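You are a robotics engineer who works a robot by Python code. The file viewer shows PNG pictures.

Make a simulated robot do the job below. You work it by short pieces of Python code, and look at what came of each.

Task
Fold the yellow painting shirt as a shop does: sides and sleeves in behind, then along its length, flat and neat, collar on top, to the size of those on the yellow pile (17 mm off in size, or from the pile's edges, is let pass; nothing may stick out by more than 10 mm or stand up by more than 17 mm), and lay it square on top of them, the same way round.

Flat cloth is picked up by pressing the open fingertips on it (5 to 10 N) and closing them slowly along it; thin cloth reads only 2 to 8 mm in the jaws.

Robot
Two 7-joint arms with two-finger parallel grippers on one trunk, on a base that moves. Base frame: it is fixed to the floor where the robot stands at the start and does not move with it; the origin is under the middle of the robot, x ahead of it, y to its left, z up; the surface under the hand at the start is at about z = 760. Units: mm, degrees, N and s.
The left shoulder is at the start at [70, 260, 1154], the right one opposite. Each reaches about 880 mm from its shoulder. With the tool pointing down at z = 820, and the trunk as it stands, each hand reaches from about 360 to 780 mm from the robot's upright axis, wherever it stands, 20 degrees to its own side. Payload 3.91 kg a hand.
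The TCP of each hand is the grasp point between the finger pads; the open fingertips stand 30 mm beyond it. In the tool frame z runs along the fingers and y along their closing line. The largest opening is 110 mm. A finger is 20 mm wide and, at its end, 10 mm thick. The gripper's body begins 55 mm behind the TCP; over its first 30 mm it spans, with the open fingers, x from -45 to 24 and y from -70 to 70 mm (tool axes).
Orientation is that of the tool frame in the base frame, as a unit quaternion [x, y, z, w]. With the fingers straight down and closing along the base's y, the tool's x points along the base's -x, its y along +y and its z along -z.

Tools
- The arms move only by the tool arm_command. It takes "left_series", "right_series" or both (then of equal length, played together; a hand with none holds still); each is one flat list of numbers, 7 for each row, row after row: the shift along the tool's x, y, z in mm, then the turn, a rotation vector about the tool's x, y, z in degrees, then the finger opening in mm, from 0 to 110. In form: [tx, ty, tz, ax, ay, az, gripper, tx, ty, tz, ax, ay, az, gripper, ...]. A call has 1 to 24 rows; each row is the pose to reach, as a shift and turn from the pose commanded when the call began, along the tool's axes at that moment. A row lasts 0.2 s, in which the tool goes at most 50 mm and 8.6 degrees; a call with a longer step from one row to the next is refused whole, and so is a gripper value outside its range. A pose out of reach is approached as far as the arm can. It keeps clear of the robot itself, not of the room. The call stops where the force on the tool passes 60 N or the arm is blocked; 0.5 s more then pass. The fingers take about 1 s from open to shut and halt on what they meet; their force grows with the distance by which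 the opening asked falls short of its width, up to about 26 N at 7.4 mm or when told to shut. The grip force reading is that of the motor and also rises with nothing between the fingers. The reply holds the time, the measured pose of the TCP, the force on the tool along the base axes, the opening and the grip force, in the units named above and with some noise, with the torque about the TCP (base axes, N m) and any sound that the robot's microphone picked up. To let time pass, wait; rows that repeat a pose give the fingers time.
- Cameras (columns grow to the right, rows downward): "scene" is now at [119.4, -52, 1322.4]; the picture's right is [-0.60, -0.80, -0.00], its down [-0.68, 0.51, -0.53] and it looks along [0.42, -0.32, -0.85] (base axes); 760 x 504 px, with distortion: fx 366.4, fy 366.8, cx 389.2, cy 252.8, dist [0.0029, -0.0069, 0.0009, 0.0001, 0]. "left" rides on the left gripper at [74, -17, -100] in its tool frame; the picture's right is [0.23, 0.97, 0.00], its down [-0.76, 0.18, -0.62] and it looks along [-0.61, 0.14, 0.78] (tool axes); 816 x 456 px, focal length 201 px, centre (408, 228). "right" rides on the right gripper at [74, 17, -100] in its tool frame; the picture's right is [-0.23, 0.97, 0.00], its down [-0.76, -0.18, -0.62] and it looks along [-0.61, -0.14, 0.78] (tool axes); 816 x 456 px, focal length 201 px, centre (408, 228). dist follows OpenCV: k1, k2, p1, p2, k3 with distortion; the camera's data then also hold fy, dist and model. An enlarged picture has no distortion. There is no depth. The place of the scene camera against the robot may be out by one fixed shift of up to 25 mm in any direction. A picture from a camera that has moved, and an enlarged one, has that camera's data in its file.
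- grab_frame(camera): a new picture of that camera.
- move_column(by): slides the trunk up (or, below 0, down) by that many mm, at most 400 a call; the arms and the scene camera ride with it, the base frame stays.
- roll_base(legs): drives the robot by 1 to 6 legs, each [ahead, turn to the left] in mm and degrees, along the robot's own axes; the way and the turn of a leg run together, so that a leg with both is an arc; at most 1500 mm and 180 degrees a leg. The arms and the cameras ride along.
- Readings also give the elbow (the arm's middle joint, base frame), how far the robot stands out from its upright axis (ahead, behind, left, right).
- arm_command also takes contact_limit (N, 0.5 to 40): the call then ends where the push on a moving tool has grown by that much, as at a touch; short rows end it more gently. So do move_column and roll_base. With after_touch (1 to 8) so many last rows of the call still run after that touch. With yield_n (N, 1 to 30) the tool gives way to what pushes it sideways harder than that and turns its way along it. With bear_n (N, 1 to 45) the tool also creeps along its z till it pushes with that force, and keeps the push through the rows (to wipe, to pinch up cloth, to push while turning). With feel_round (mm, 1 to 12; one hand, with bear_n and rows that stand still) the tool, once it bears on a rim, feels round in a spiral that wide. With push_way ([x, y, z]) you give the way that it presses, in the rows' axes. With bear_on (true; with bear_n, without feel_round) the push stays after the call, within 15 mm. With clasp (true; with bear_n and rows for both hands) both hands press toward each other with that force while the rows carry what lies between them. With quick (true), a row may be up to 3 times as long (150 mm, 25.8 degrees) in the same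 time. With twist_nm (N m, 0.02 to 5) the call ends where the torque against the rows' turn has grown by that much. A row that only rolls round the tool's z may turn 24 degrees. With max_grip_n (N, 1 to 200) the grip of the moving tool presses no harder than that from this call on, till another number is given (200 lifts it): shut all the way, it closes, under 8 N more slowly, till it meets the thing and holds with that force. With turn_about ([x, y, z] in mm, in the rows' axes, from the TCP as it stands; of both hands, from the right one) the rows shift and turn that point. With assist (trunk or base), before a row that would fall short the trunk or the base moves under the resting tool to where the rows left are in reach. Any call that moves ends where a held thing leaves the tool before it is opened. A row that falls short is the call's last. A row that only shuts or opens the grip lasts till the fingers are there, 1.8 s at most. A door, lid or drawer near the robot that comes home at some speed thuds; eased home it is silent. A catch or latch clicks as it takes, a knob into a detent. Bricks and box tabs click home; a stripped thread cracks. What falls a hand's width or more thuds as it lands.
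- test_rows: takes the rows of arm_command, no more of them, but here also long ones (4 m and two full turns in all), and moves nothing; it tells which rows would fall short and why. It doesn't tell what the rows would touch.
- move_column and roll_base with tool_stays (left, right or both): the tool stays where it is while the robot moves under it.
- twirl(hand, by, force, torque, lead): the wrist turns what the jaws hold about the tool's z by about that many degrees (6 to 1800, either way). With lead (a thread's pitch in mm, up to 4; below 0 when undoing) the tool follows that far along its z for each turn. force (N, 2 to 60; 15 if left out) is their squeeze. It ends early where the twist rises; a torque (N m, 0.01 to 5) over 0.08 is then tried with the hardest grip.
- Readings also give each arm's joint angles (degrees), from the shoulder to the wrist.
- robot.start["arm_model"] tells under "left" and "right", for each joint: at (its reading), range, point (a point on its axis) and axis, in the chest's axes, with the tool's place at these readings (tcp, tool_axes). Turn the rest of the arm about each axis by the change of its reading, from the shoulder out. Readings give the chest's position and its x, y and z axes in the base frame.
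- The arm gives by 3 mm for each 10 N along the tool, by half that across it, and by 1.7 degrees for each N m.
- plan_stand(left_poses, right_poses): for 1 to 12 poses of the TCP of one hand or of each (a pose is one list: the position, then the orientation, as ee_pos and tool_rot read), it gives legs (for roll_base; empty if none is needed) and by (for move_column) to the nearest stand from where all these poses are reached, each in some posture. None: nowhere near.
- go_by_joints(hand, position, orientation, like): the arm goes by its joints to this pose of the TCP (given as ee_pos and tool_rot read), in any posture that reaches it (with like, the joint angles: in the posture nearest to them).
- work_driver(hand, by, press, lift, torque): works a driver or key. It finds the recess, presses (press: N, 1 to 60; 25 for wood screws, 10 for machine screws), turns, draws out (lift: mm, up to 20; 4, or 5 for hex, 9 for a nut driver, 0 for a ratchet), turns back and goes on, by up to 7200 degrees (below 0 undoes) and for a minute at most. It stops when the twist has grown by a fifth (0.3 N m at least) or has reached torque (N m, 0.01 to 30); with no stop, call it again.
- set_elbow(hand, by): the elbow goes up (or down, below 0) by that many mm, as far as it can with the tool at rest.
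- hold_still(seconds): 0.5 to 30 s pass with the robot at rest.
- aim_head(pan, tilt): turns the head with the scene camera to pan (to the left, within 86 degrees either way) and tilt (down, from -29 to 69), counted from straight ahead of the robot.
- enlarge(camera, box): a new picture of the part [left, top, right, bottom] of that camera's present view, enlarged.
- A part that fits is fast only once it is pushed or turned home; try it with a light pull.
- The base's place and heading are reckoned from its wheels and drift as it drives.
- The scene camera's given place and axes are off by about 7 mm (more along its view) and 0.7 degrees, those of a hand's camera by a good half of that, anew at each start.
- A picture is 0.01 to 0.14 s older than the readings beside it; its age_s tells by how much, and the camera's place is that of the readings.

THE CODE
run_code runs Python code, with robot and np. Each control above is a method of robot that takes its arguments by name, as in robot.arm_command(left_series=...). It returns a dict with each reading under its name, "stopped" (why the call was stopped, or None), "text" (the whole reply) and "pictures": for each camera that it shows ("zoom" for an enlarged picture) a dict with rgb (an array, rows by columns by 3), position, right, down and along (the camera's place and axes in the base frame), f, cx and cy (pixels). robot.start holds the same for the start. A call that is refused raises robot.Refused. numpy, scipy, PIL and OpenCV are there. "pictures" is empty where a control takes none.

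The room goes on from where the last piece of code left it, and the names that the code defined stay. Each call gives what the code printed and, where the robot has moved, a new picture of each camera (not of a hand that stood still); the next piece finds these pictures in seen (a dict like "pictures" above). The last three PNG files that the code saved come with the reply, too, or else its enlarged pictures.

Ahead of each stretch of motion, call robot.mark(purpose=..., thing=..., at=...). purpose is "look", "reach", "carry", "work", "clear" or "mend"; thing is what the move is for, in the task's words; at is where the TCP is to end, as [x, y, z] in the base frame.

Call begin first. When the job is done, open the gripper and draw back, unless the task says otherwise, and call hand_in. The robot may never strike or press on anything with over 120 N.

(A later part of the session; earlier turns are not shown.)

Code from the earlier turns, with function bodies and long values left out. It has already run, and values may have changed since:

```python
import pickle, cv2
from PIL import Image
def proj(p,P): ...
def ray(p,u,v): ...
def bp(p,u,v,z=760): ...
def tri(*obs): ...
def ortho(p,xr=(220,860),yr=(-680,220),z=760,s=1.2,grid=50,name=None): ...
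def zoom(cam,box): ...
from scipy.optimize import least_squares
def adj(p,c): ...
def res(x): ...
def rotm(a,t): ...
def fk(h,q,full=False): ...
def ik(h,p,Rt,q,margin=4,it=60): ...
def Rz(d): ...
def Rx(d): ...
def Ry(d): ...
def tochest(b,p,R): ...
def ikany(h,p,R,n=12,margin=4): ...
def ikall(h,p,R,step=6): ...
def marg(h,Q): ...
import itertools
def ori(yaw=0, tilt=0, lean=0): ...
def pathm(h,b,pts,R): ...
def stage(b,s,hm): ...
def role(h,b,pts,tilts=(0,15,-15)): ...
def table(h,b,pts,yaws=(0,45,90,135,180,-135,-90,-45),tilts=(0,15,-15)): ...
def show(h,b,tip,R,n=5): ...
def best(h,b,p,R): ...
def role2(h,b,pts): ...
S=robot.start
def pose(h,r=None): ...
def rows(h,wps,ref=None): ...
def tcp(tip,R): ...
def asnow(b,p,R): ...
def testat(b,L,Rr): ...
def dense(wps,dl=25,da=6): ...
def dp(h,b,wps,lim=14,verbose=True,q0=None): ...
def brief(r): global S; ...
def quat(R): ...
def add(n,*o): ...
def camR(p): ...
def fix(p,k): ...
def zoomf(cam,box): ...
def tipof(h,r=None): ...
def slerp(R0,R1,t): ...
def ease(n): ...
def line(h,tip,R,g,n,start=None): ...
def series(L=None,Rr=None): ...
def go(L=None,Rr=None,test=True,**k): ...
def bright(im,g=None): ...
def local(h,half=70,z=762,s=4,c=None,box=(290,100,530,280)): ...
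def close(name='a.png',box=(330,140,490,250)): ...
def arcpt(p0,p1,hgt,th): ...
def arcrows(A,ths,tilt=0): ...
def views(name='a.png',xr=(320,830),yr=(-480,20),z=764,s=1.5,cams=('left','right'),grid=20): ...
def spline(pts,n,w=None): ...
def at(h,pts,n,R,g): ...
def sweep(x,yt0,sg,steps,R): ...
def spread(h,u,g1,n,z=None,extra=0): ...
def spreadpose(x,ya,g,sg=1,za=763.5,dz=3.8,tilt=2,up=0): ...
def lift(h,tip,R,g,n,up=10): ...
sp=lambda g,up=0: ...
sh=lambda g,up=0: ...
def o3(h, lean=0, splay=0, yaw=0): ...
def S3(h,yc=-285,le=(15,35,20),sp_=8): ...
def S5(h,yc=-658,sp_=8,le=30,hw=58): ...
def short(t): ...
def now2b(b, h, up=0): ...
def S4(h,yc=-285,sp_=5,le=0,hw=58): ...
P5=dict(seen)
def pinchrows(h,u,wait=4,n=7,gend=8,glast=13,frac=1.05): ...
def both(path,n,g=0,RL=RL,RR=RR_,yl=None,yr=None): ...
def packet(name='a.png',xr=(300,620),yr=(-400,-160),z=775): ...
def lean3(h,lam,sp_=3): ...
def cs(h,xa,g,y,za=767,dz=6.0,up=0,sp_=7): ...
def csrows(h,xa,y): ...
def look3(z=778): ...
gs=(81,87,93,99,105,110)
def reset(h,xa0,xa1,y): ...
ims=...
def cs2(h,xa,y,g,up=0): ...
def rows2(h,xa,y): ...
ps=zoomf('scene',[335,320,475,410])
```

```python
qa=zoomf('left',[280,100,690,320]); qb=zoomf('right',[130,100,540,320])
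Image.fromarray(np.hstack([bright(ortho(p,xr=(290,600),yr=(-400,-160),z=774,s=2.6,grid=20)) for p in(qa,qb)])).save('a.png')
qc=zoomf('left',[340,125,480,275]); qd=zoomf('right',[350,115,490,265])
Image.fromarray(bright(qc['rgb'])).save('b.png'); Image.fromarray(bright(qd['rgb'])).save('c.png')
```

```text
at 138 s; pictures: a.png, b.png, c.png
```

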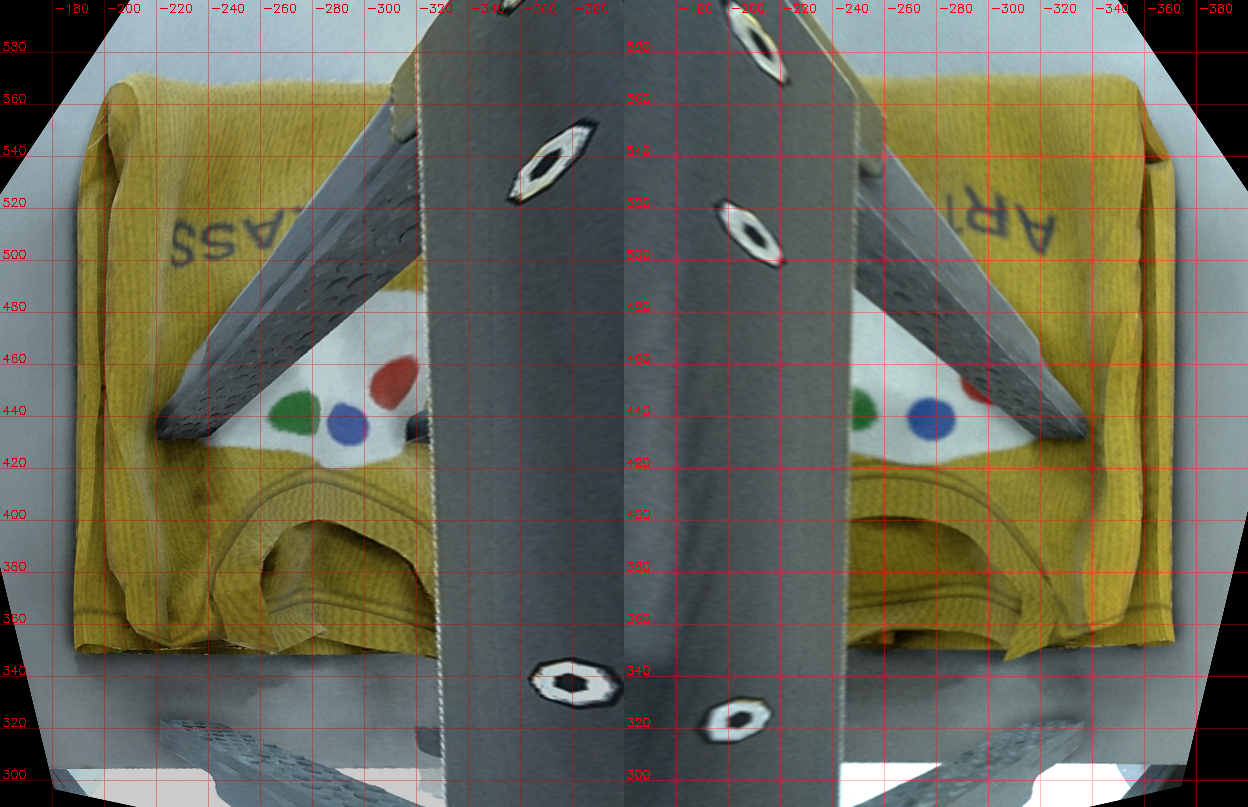

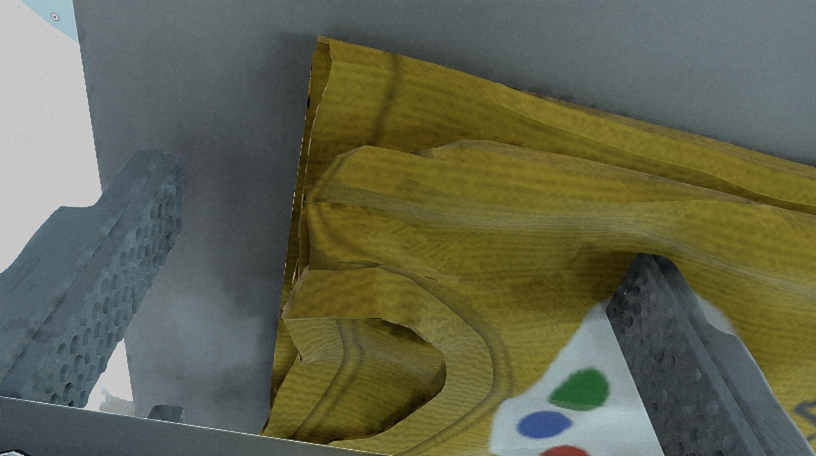

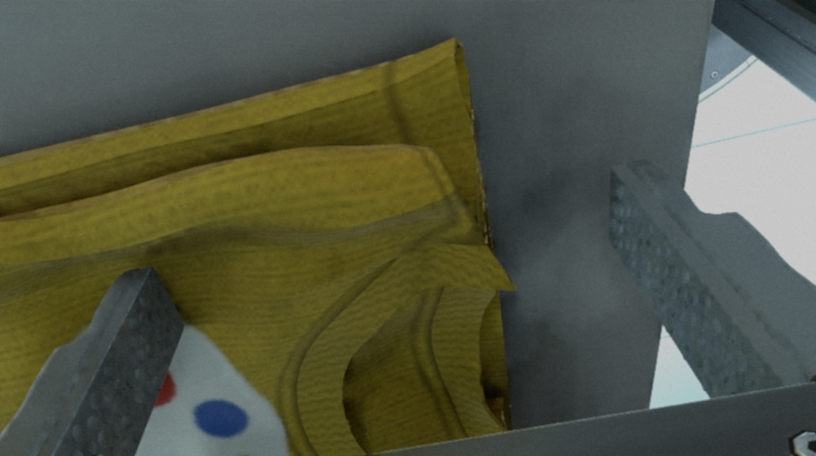

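```python
robot.mark(purpose='work',thing='smooth the shoulders flat',at=[385,-280,845])
a=lift('left',(392,-218,835),o3('left',0,14),30,6,up=14); c=lift('right',(392,-342,835),o3('right',0,14),30,6,up=14)
a.insert(1,(a[0][0]+[0,0,14],a[0][1],110));c.insert(1,(c[0][0]+[0,0,14],c[0][1],110))
a=a[:2]+line('left',*a[-1],5,start=a[1]); c=c[:2]+line('right',*c[-1],5,start=c[1])
go(a,c)
qs=zoomf('scene',[330,260,480,410]); Image.fromarray(bright(qs['rgb'])).save('b.png')
qa=zoomf('left',[300,70,640,290]); qb=zoomf('right',[180,70,520,290])
Image.fromarray(np.hstack([bright(ortho(p,xr=(290,600),yr=(-400,-160),z=776,s=2.6,grid=20)) for p in(qa,qb)])).save('a.png')
Image.fromarray(np.hstack([bright(qa['rgb'])[:,:650],bright(qb['rgb'])[:,166:]])).save('c.png')
```

```text
t 139.7 stop: None base [138.7, -265.0, -0.0] chest z 1286.8
  left tip [ 391.5 -217.9  833.4] z-ax [-0.01 -0.24 -0.97] y-ax [ 1.   -0.   -0.01] F [-0.2, -0.1, -0.5] open 30.2 grip 0.2 q [75, 6, -120, 132, -61, -39, 118]
  right tip [ 390.5 -341.3  833.1] z-ax [-0.02  0.24 -0.97] y-ax [-1.   -0.    0.02] F [0.1, 0.4, -0.4] open 30.0 grip 0.1 q [74, 12, -119, 135, -62, -40, 114]
["left joints allow a turn about the tool's z of: [290.0, -50.0]", "right joints allow a turn about the tool's z of: [60.0, -280.0]"]
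at 140 s; pictures: scene, right, left, b.png, a.png, c.png
```

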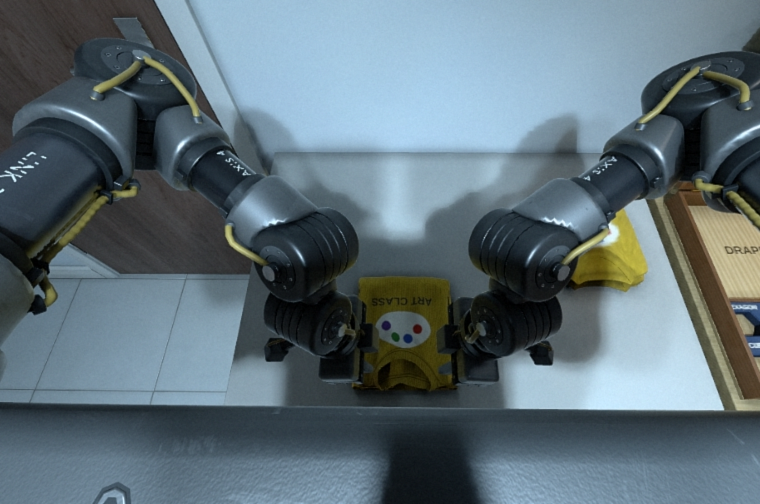

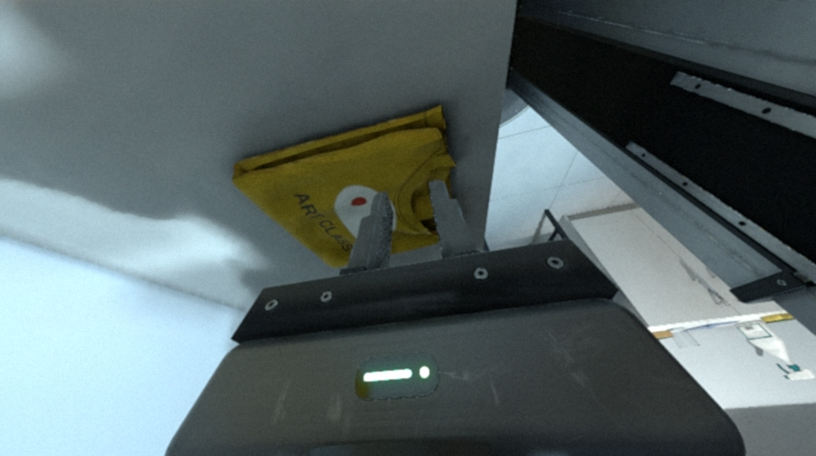

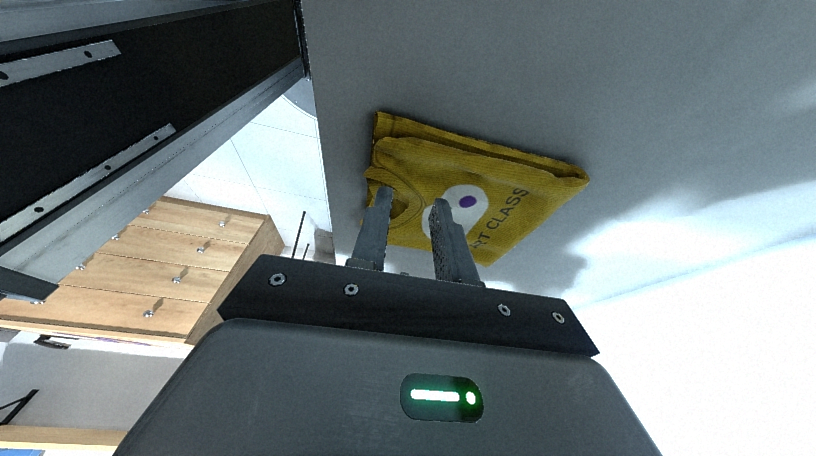

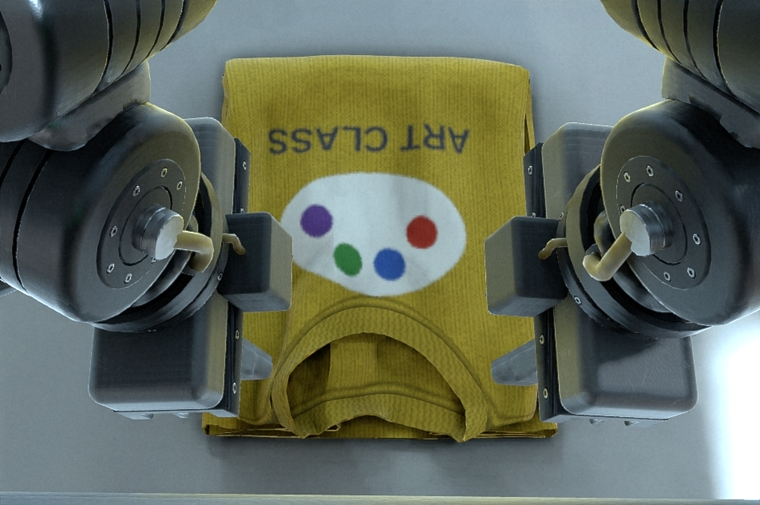

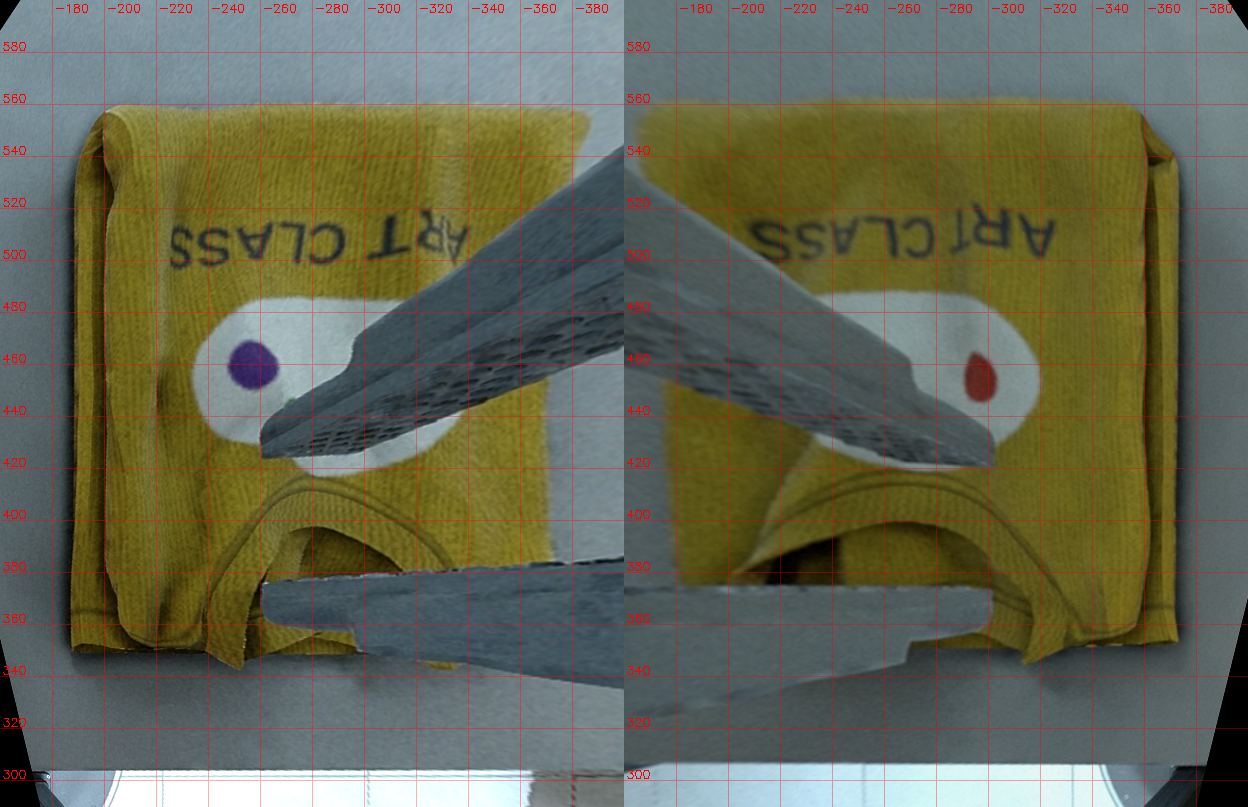

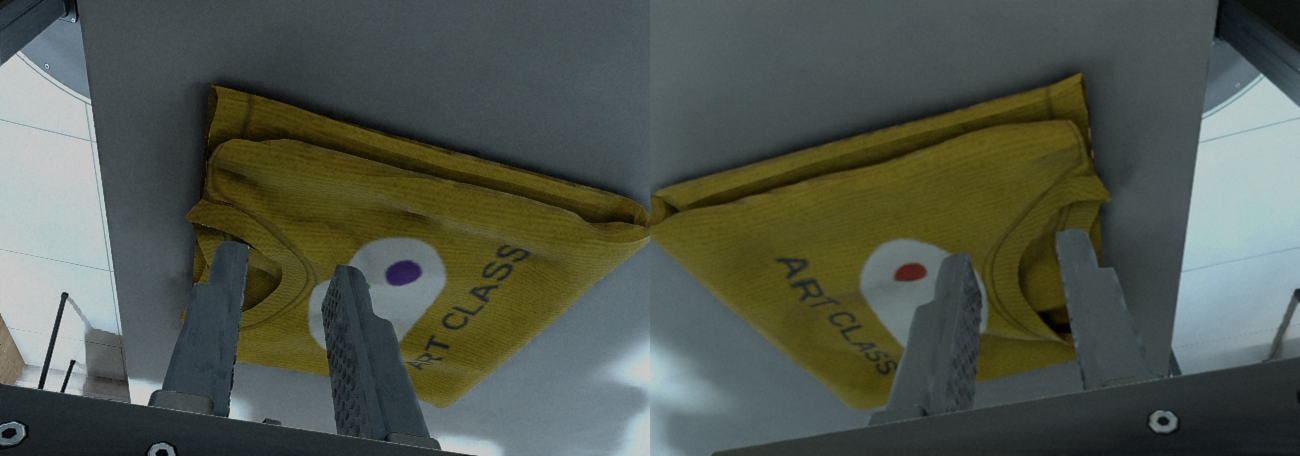

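```python
qp=zoomf('scene',[535,225,665,305])
o2={'purple':[(qs,316,220),(qa,402,272)],'tipL':[(qs,303,438),(qa,186,219)],'hemL':[(qs,203,430),(qa,216,87)],
    'red':[(qs,421,232),(qb,425,272)],'tipR':[(qs,462,442),(qb,627,199)],'hemR':[(qs,558,433),(qb,598,74)],
    'farL':[(qs,226,64),(qa,655,226)],'A':[(qs,462,128),(qb,292,262)],'S':[(qs,277,141),(qa,517,252)]}
def rs(x):
    r=[]
    for n,o in o2.items():
        oo=[(adj(p,x) if p is qs else p,u,v) for p,u,v in o]; X,e=tri(*oo); r+=[np.cross(X-p['position'],ray(p,u,v)) for p,u,v in oo]
        if n.startswith('hem'): r.append(np.array([X[2]-767,0,0])*0.5)
    return np.r_[np.ravel(r),x/[10,10,8,.4,.4,.4]]
cs_=least_squares(rs,np.zeros(6),loss='soft_l1').x; print(cs_.round(2))
for n,o in o2.items():
    X,e=tri(*[(adj(p,cs_) if p is qs else p,u,v) for p,u,v in o]); print(n,X.round(1),e)
Image.fromarray(bright(ortho(adj(qs,cs_),xr=(310,590),yr=(-400,-160),z=780,s=3,grid=20))).save('a.png')
```

```text
[ 5.84 -1.1  -7.92 -0.05 -0.14  0.13]
purple [ 454.4 -247.1  786.9] [1.1, 1.1]
tipL [ 345.6 -242.2  788.7] [0.1, 0.1]
hemL [ 351.1 -190.9  769.3] [0.2, 0.2]
red [ 451.3 -303.   782.6] [0.4, 0.4]
tipR [ 345.7 -320.4  784.5] [0.5, 0.5]
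hemR [ 352.  -370.3  770.8] [0.3, 0.3]
farL [ 546.6 -194.1  783.5] [0.1, 0.1]
A [ 510.7 -327.3  781.7] [0.6, 0.6]
S [ 501.8 -224.2  781.7] [0.3, 0.3]
at 140 s; pictures: a.png
```

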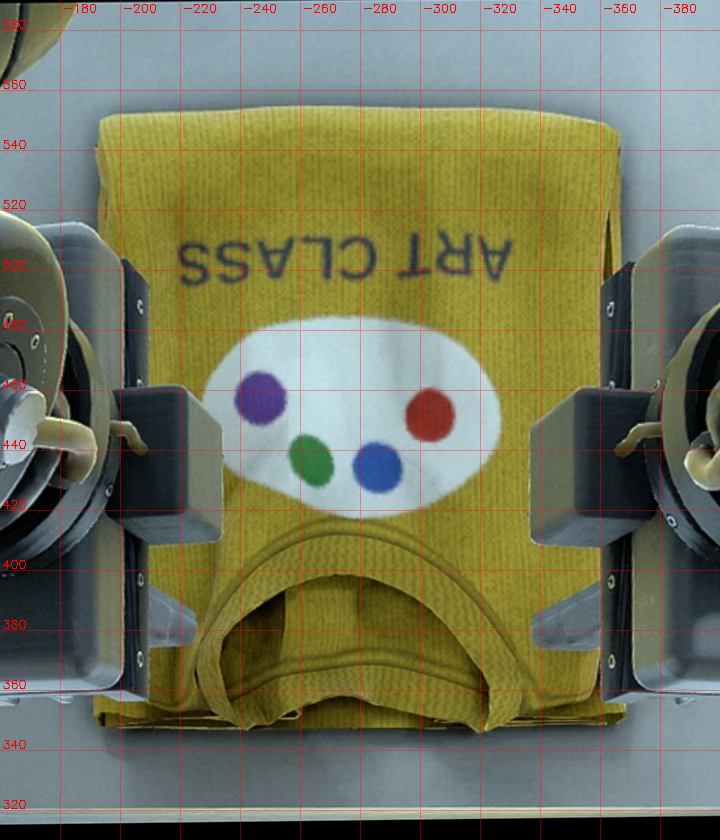

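```python
from scipy.ndimage import gaussian_filter
def heightmap(views_,xr,yr,zs,s=1.5,win=6,hp=4,pairs=None):
    vol=[]
    for z in zs:
        G=[];V=[]
        for p in views_:
            im=ortho(p,xr=xr,yr=yr,z=z,s=s,grid=0).astype(float)
            valid=((im[...,0]>im[...,2]*1.25+4)|(im.min(2)>90))&(im.sum(2)>20)
            g=np.log(im.mean(2)+8); g=gaussian_filter(g,0.8*s)-gaussian_filter(g,hp*s)
            G.append(g);V.append(valid)
        sc=0
        for i,j in pairs or itertools.combinations(range(len(G)),2):
            f=lambda a:gaussian_filter(a,win*s)
            sc=sc+f(G[i]*G[j])/np.sqrt(f(G[i]**2)*f(G[j]**2)+1e-10)
        vol.append(sc)
    vol=np.array(vol); return np.array(zs)[vol.argmax(0)],vol.max(0)
def showh(H,Cf,xr,yr,s,z0,z1,thr,base,name):
    col=cv2.applyColorMap((np.clip((H-z0)/(z1-z0),0,1)*255).astype(np.uint8),cv2.COLORMAP_JET)[...,::-1]
    out=np.where((Cf>thr)[...,None],(0.65*col+0.35*base).astype(np.uint8),base//2); out=np.ascontiguousarray(cv2.resize(out,None,fx=2,fy=2))
    for r in range(15,H.shape[0],22):
        for c in range(12,H.shape[1],22):
            if Cf[r,c]>thr: cv2.putText(out,str(int(round(H[r,c]-z0))),(2*c-8,2*r+4),0,0.42,(255,255,255),1)
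    Image.fromarray(out).save(name)
xr,yr=(330,570),(-385,-175)
vs=[adj(qs,cs_),qa,qb]
H,Cf=heightmap(vs,xr,yr,np.arange(762,802,1.0),pairs=[(0,1),(0,2)])
showh(H,Cf,xr,yr,1.5,761,801,0.55,bright(ortho(vs[0],xr=xr,yr=yr,z=782,s=1.5,grid=0)),'a.png')
```

```text
at 140 s; pictures: a.png
```

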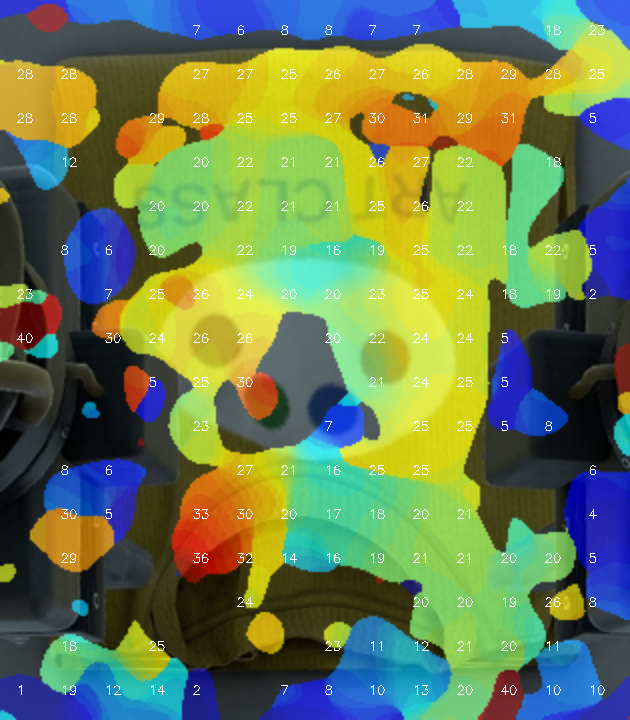

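```python
robot.mark(purpose='work',thing='smooth the shoulders flat',at=[402,-280,802])
RLs,RRs=o3('left',2,8),o3('right',2,8)
a=line('left',(402,-219,785),RLs,35,3)+[((402,-219,z),RLs,35) for z in(776,772,771.5)]+[((402,-219+d,771.5),RLs,35) for d in(3,7,11,14)]
c=line('right',(402,-341,785),RRs,35,3)+[((402,-341,z),RRs,35) for z in(776,772,771.5)]+[((402,-341-d,771.5),RRs,35) for d in(1.5,4,6,8)]
go(a,c)
def look4(xr=(290,600),sbox=(330,260,480,410),z=776):
    global qs,qa,qb
    qs=adj(zoomf('scene',list(sbox)),cs_); Image.fromarray(bright(qs['rgb'])).save('b.png')
    qa=zoomf('left',[300,70,680,300]); qb=zoomf('right',[140,70,520,300])
    Image.fromarray(np.hstack([bright(ortho(p,xr=xr,yr=(-400,-160),z=z,s=2.6,grid=20)) for p in(qa,qb)])).save('a.png')
    Image.fromarray(np.hstack([bright(qa['rgb'])[:,:650],bright(qb['rgb'])[:,166:]])).save('c.png')
look4()
```

```text
t 142.1 stop: None base [138.7, -265.0, -0.0] chest z 1287.8
  left tip [ 402.2 -205.4  771.5] z-ax [ 0.04 -0.14 -0.99] y-ax [ 1.   -0.    0.04] F [-0.3, -1.8, 1.3] open 35.2 grip 0.1 q [69, 4, -124, 121, -62, -42, 111]
  right tip [ 401.8 -349.4  771.6] z-ax [ 0.03  0.14 -0.99] y-ax [-1.    0.   -0.03] F [-0.1, 1.6, 1.3] open 34.8 grip 0.0 q [68, 9, -124, 124, -61, -43, 108]
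["left joints allow a turn about the tool's z of: [290.0, -60.0]", "right joints allow a turn about the tool's z of: [60.0, -280.0]"]
at 144 s; pictures: scene, right, left, b.png, a.png, c.png
```

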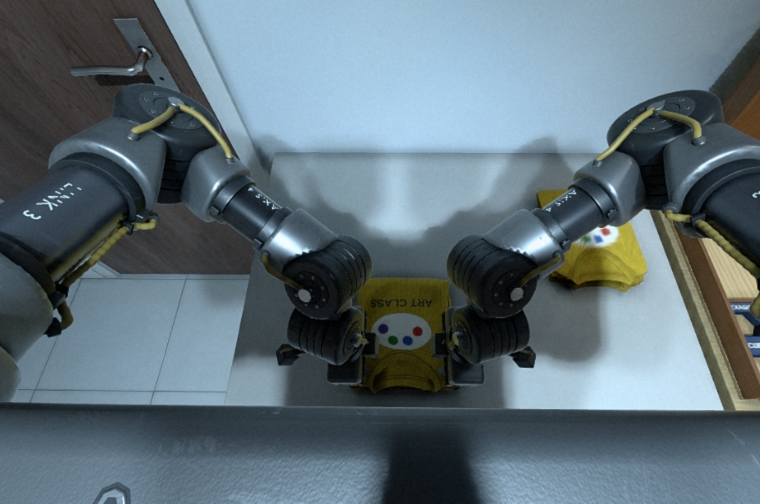

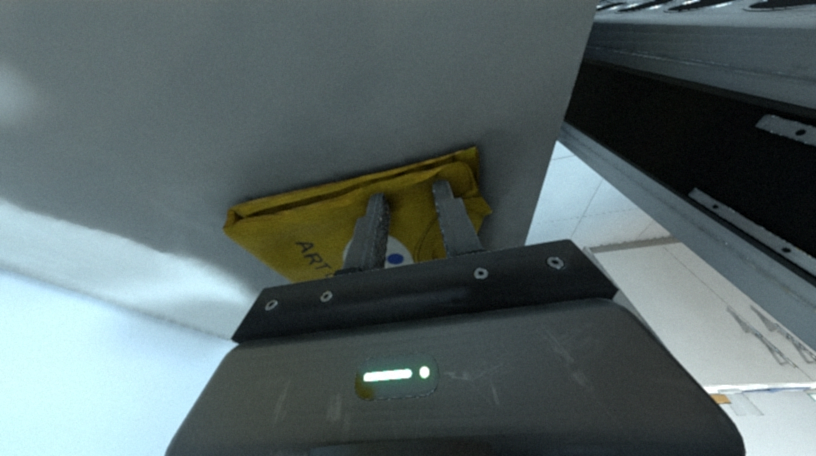

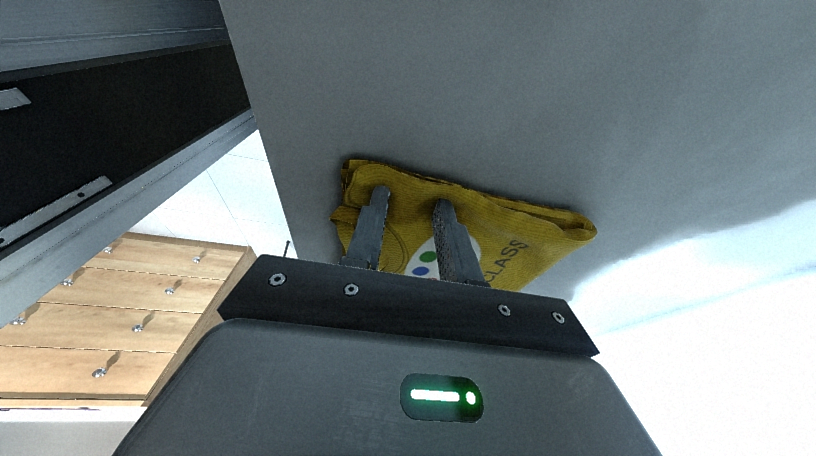

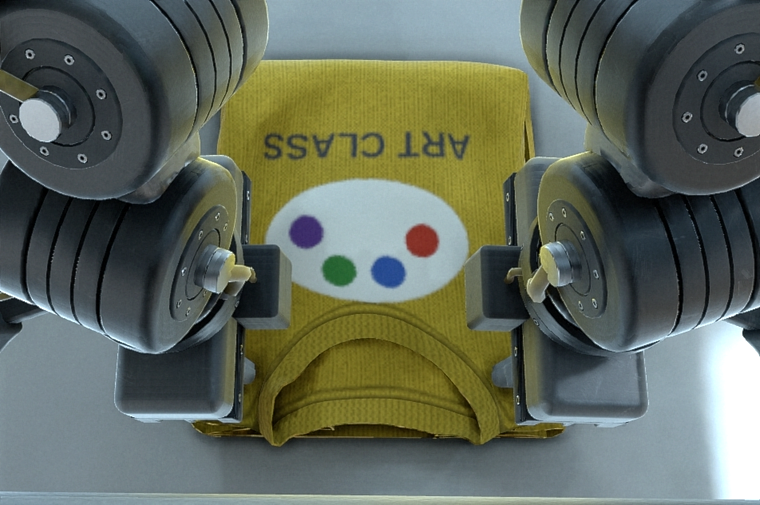

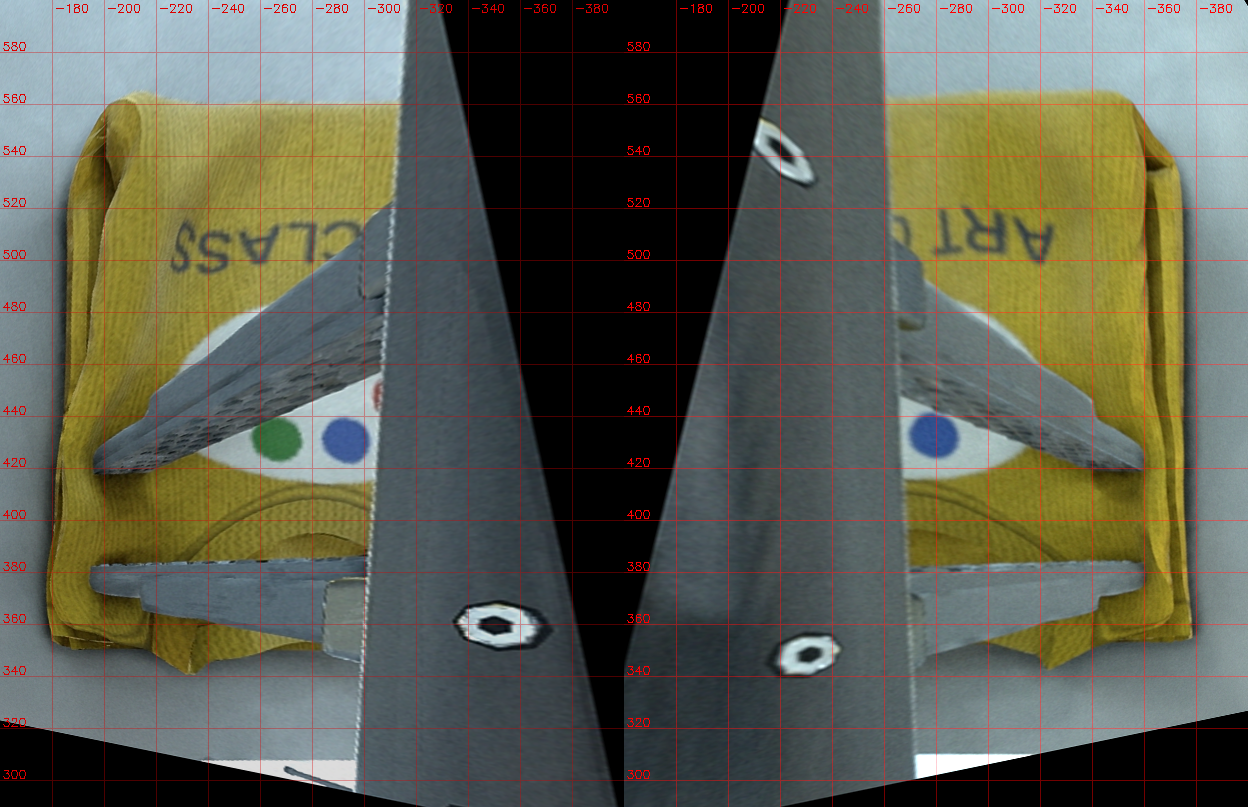

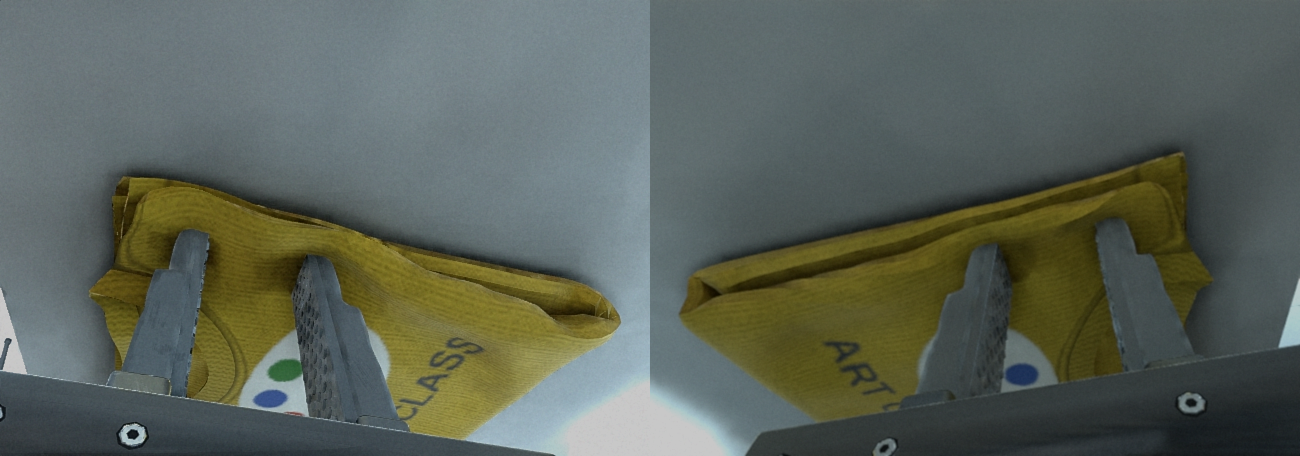

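```python
ortho(P5['left'],xr=(-1400,500),yr=(-1900,900),z=0,s=0.33,grid=200,name='a.png')
ortho(P5['right'],xr=(-1400,500),yr=(-1900,900),z=0,s=0.33,grid=200,name='b.png')
def oE(h,pitch=0,yaw=12):
    sg=1 if h=='left' else -1
    return Rz(-sg*yaw)@o3(h,90-pitch,0)
def pG(h,yc=-280,hw=62,yaw=12):
    y=yc+(hw if h=='left' else -hw)
    return [((245,y,767),oE(h,5,yaw)),((296,y,767),oE(h,5,yaw)),((330,y,860),oE(h,30,yaw)),((350,y,1000),oE(h,45,yaw))]
def pP(h,yc=-658,hw=62,yaw=12,p0=50):
    y=yc+(hw if h=='left' else -hw)
    return [((670,y,1060),oE(h,45,yaw)),((745,y,985),oE(h,p0,yaw)),((660,y,885),oE(h,40,yaw)),((587,y,802),oE(h,28,yaw)),((525,y,830),oE(h,28,yaw))]
for bx in(-300,-250,-200,-150):
    print('G',bx,[(z,round(dp('left',(bx,-280,0,z),pG('left'),verbose=False)[0])) for z in(1130,1180,1230,1288,1350)])
for bx in(0,50,100,140):
    print('P',bx,[(z,round(dp('left',(bx,-658,0,z),pP('left'),verbose=False)[0])) for z in(1180,1230,1288,1350,1400)])
```

```text
G -300 [(1130, 4), (1180, -1), (1230, 18), (1288, 22), (1350, -1)]
G -250 [(1130, -1), (1180, -1), (1230, 13), (1288, 22), (1350, 20)]
G -200 [(1130, -1), (1180, -1), (1230, -1), (1288, 16), (1350, 25)]
G -150 [(1130, -1), (1180, -1), (1230, -1), (1288, -1), (1350, -1)]
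P 0 [(1180, 9), (1230, 12), (1288, 29), (1350, 33), (1400, 33)]
P 50 [(1180, 16), (1230, 5), (1288, 14), (1350, 27), (1400, 31)]
P 100 [(1180, -1), (1230, 8), (1288, 8), (1350, 18), (1400, 27)]
P 140 [(1180, -1), (1230, -1), (1288, 5), (1350, 14), (1400, 22)]
at 144 s; pictures: a.png, b.png
```

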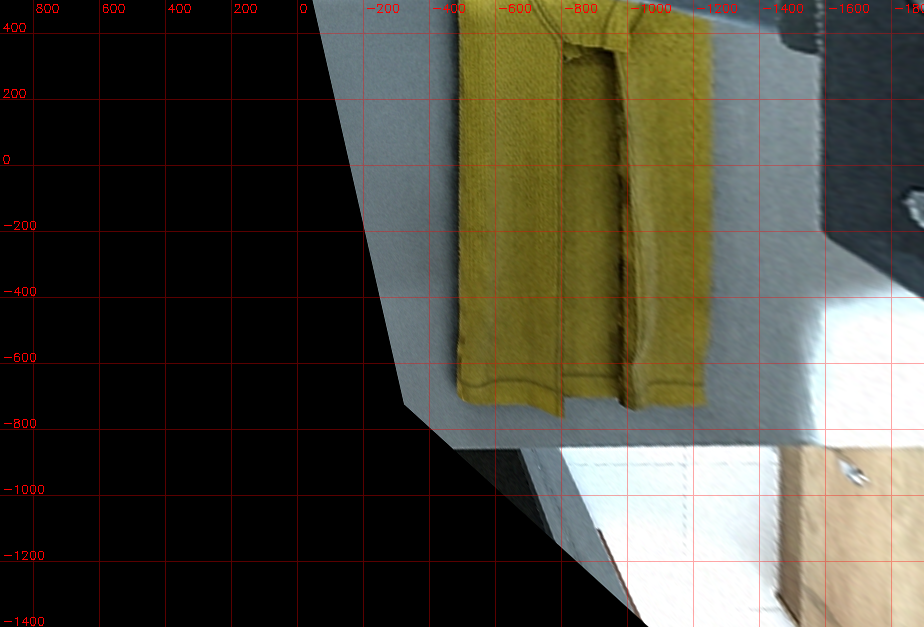

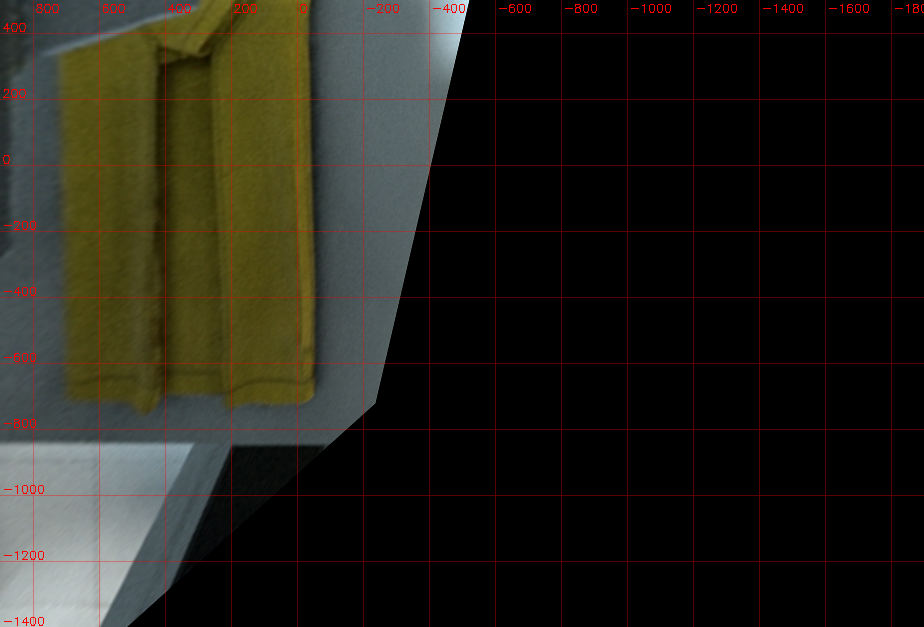

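```python
import glob,os
fl=sorted(glob.glob('*_left.png'))[-3:]; fr=sorted(glob.glob('*_right.png'))[-3:]; print(fl,fr)
a=ortho(seen['left'],xr=(-1600,400),yr=(-1900,900),z=0,s=0.22,grid=200); c=ortho(seen['right'],xr=(-1600,400),yr=(-1900,900),z=0,s=0.22,grid=200)
Image.fromarray(np.hstack([a,c])).save('a.png')
Image.fromarray(bright(zoom('left',[0,0,340,400])['rgb'])).save('b.png'); Image.fromarray(bright(zoom('right',[480,0,816,400])['rgb'])).save('c.png')
```

```text
['o_left.png'] ['o_right.png']
at 149 s; pictures: a.png, b.png, c.png
```

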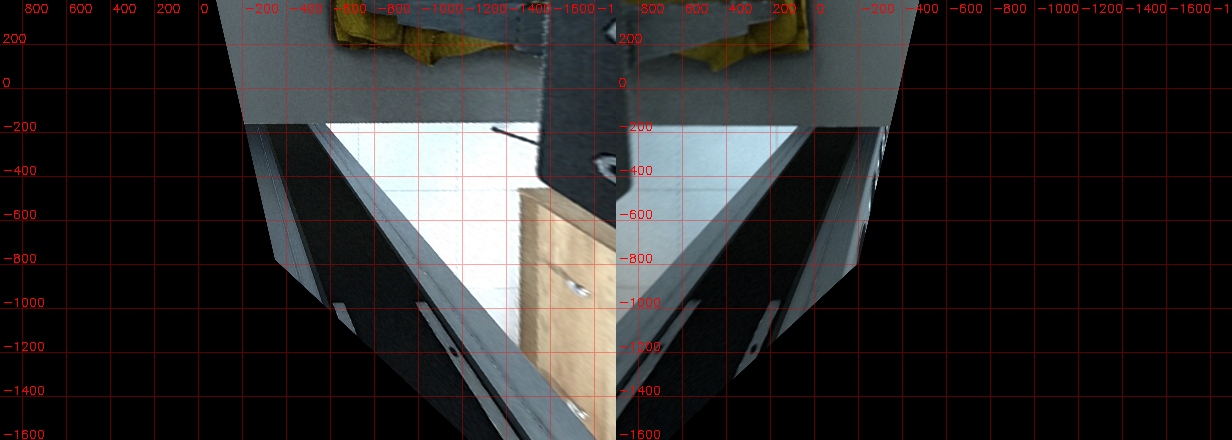

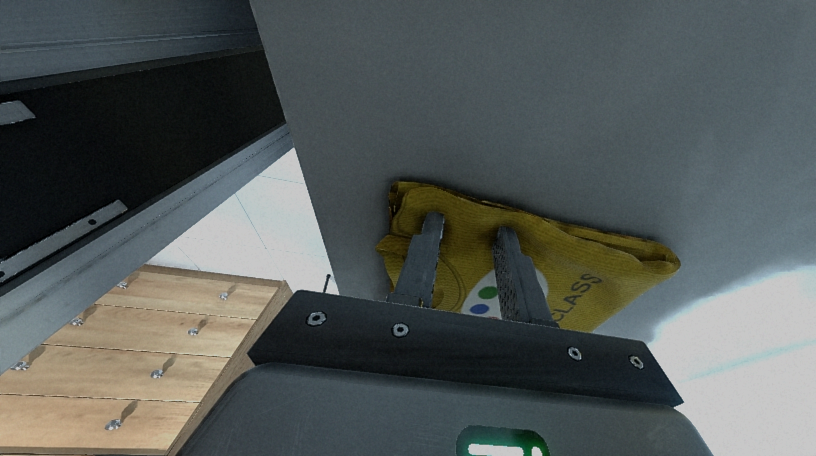

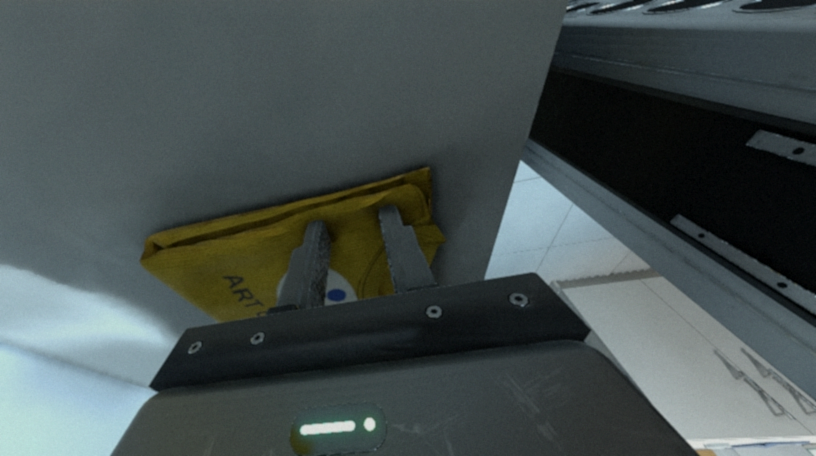

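```python
robot.mark(purpose='carry',thing='slide the folded shirt to the table edge',at=[315,-280,800])
go(line('left',*cs('left',419.5,35,-208,za=768,dz=7,sp_=8),3),line('right',*cs('right',419.3,35,-347,za=768,dz=7,sp_=8),3))
brief(robot.roll_base(legs=[[-86,0]]))
look4(xr=(220,530),sbox=(325,270,485,420))
```

```text
t 150.8 stop: None base [138.7, -265.0, -0.0] chest z 1287.6
  left tip [ 402.1 -207.6  773.9] z-ax [-0.16 -0.14 -0.98] y-ax [ 0.99 -0.   -0.16] F [0.3, 0.3, 2.0] open 35.2 grip 0.0 q [70, 9, -120, 116, -56, -25, 101]
  right tip [ 402.6 -347.7  773.8] z-ax [-0.16  0.13 -0.98] y-ax [-0.99 -0.    0.16] F [0.0, -0.4, 2.0] open 34.8 grip 0.0 q [69, 13, -120, 118, -57, -27, 99]
["left joints allow a turn about the tool's z of: [280.0, -70.0]", "right joints allow a turn about the tool's z of: [70.0, -270.0]"]
t 152.5 stop: None base [57.6, -267.0, -0.1] chest z 1287.5
  left tip [ 317.6 -208.6  773.4] z-ax [-0.16 -0.14 -0.98] y-ax [ 0.99 -0.   -0.16] F [-0.8, -0.2, 1.5] open 35.0 grip 0.0 q [70, 9, -120, 116, -56, -25, 101]
  right tip [ 318.  -347.9  773.4] z-ax [-0.16  0.14 -0.98] y-ax [-0.99 -0.    0.16] F [-1.2, 0.4, 2.9] open 34.8 grip 0.1 q [69, 13, -120, 118, -57, -27, 99]
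at 153 s; pictures: scene, right, left, b.png, a.png, c.png
```

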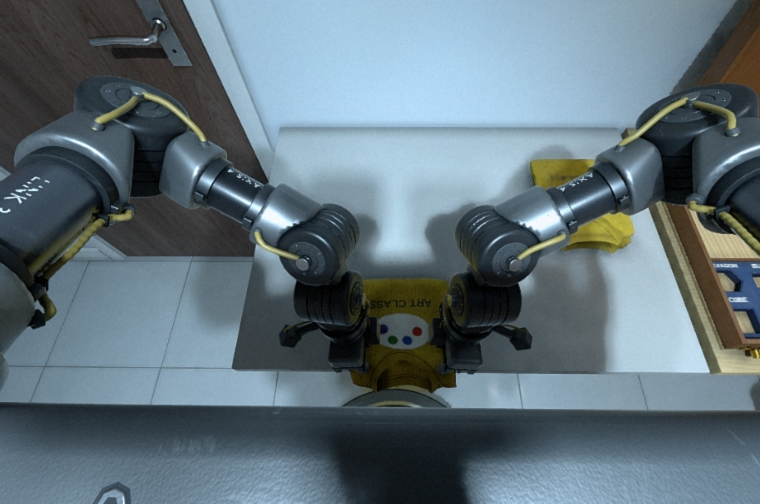

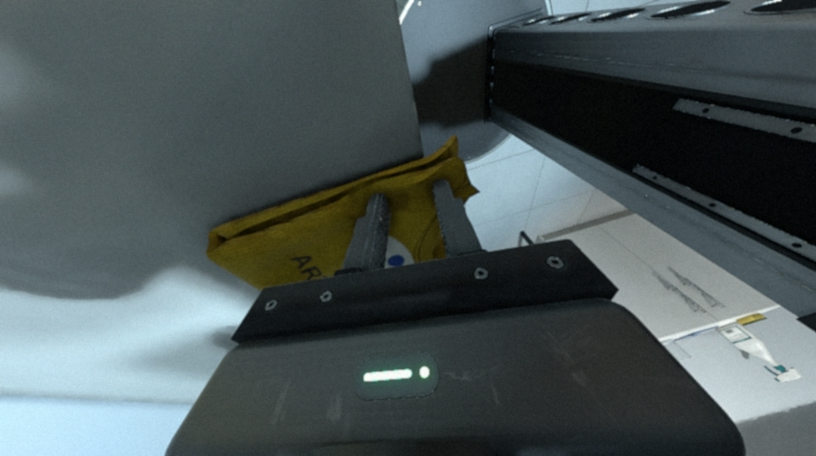

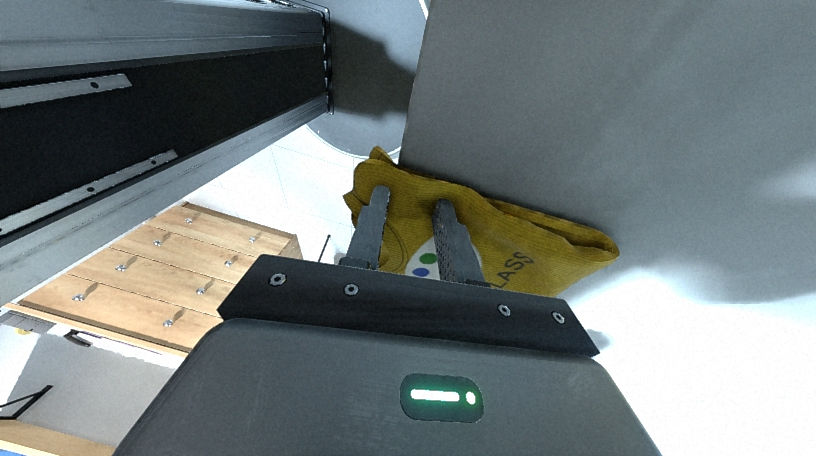

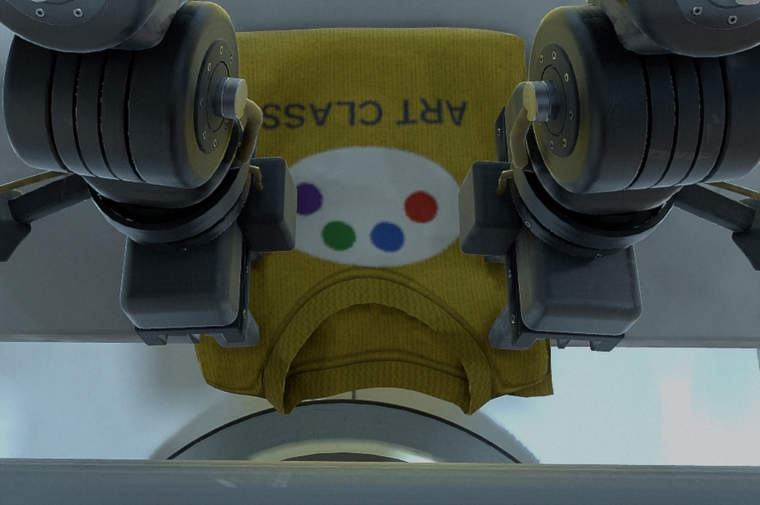

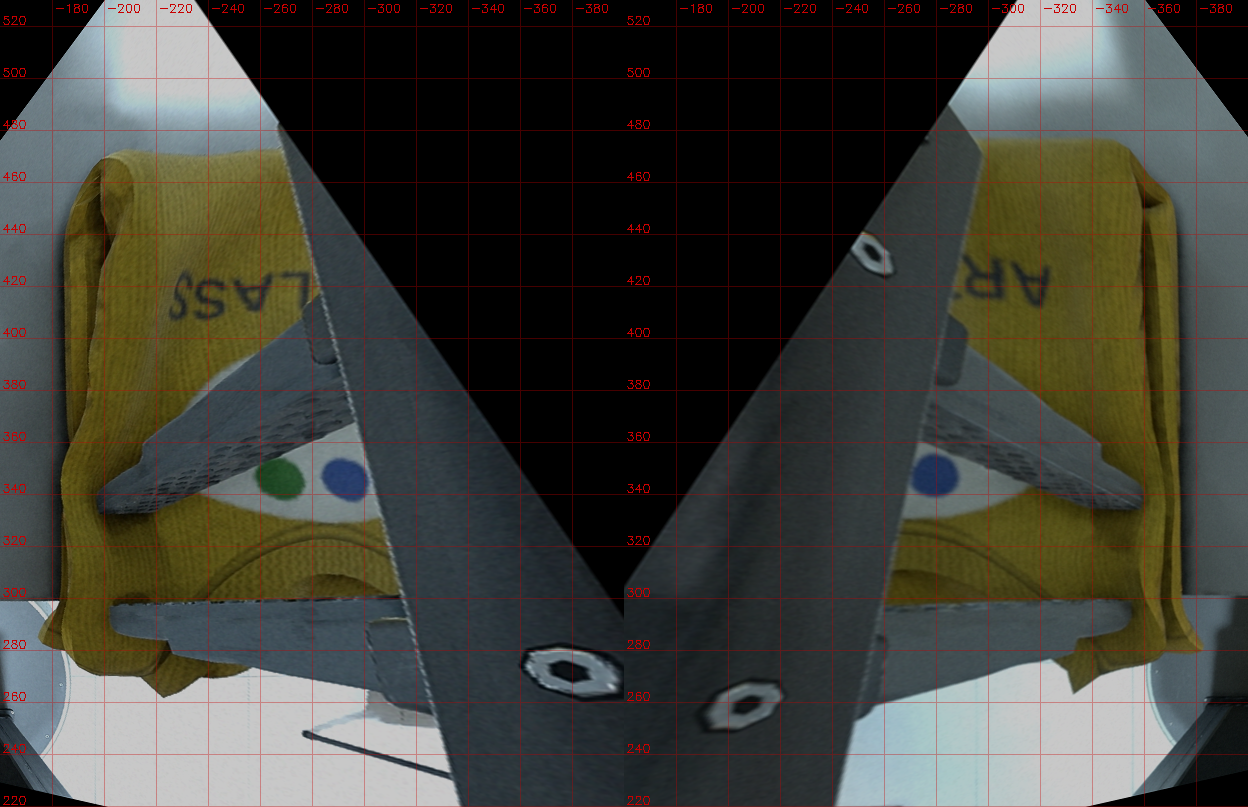

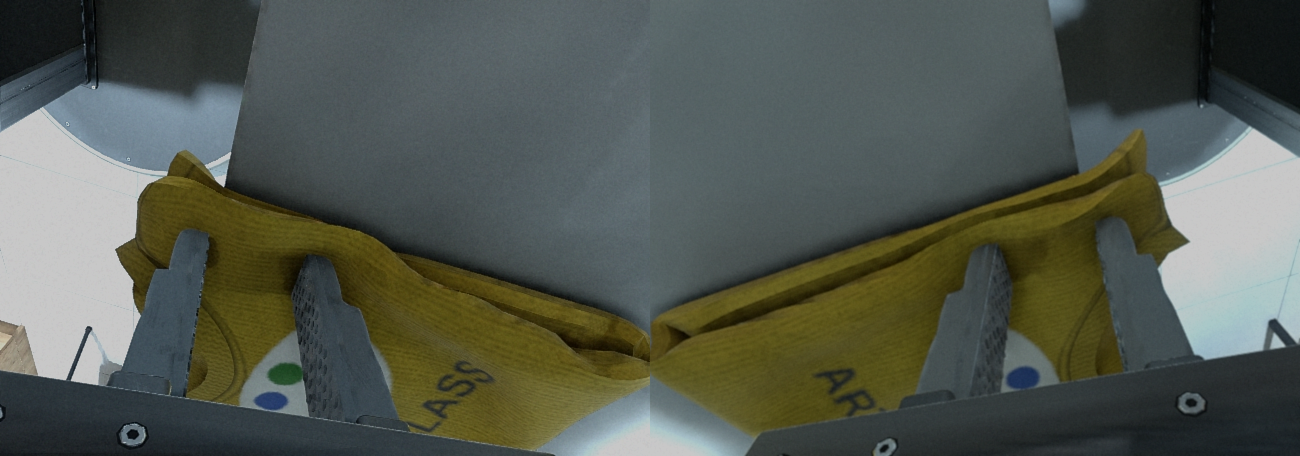

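```python
bG=(-248,-267,0,1287.5)
def swing(h,yc=-279):
    sg=1 if h=='left' else -1
    return [((318-305,yc+sg*72,850),o3(h,0,6)),((110,yc+sg*85,840),Rz(-sg*6)@o3(h,45,3)),((205,yc+sg*72,775),oE(h,5)),((296,yc+sg*62,765),oE(h,5)),((330,yc+sg*62,860),oE(h,30)),((350,yc+sg*62,1000),oE(h,45)),((330,yc+sg*62,1070),oE(h,45))]
for h in('left','right'):
    dp(h,bG,swing(h),q0=np.array(S[h+'_joint angles']),lim=16)
def fine(w): return dense(w,dl=45,da=8)
print(short(testat(bG,swing('left'),swing('right'))))
```

```text
no solution at [  13 -207  850]
  break at [  13 -351  850]
left hand would fall short: row 2, 3, 4, 5 (row 2: the arm would meet the other arm; short by 38.0 mm and 21.0 degrees | right hand would fall short: row 2, 3, 4, 5 (row 2: the arm would meet the other arm; short by 51.0 mm and 29.0 degrees
at 153 s; pictures: scene
```

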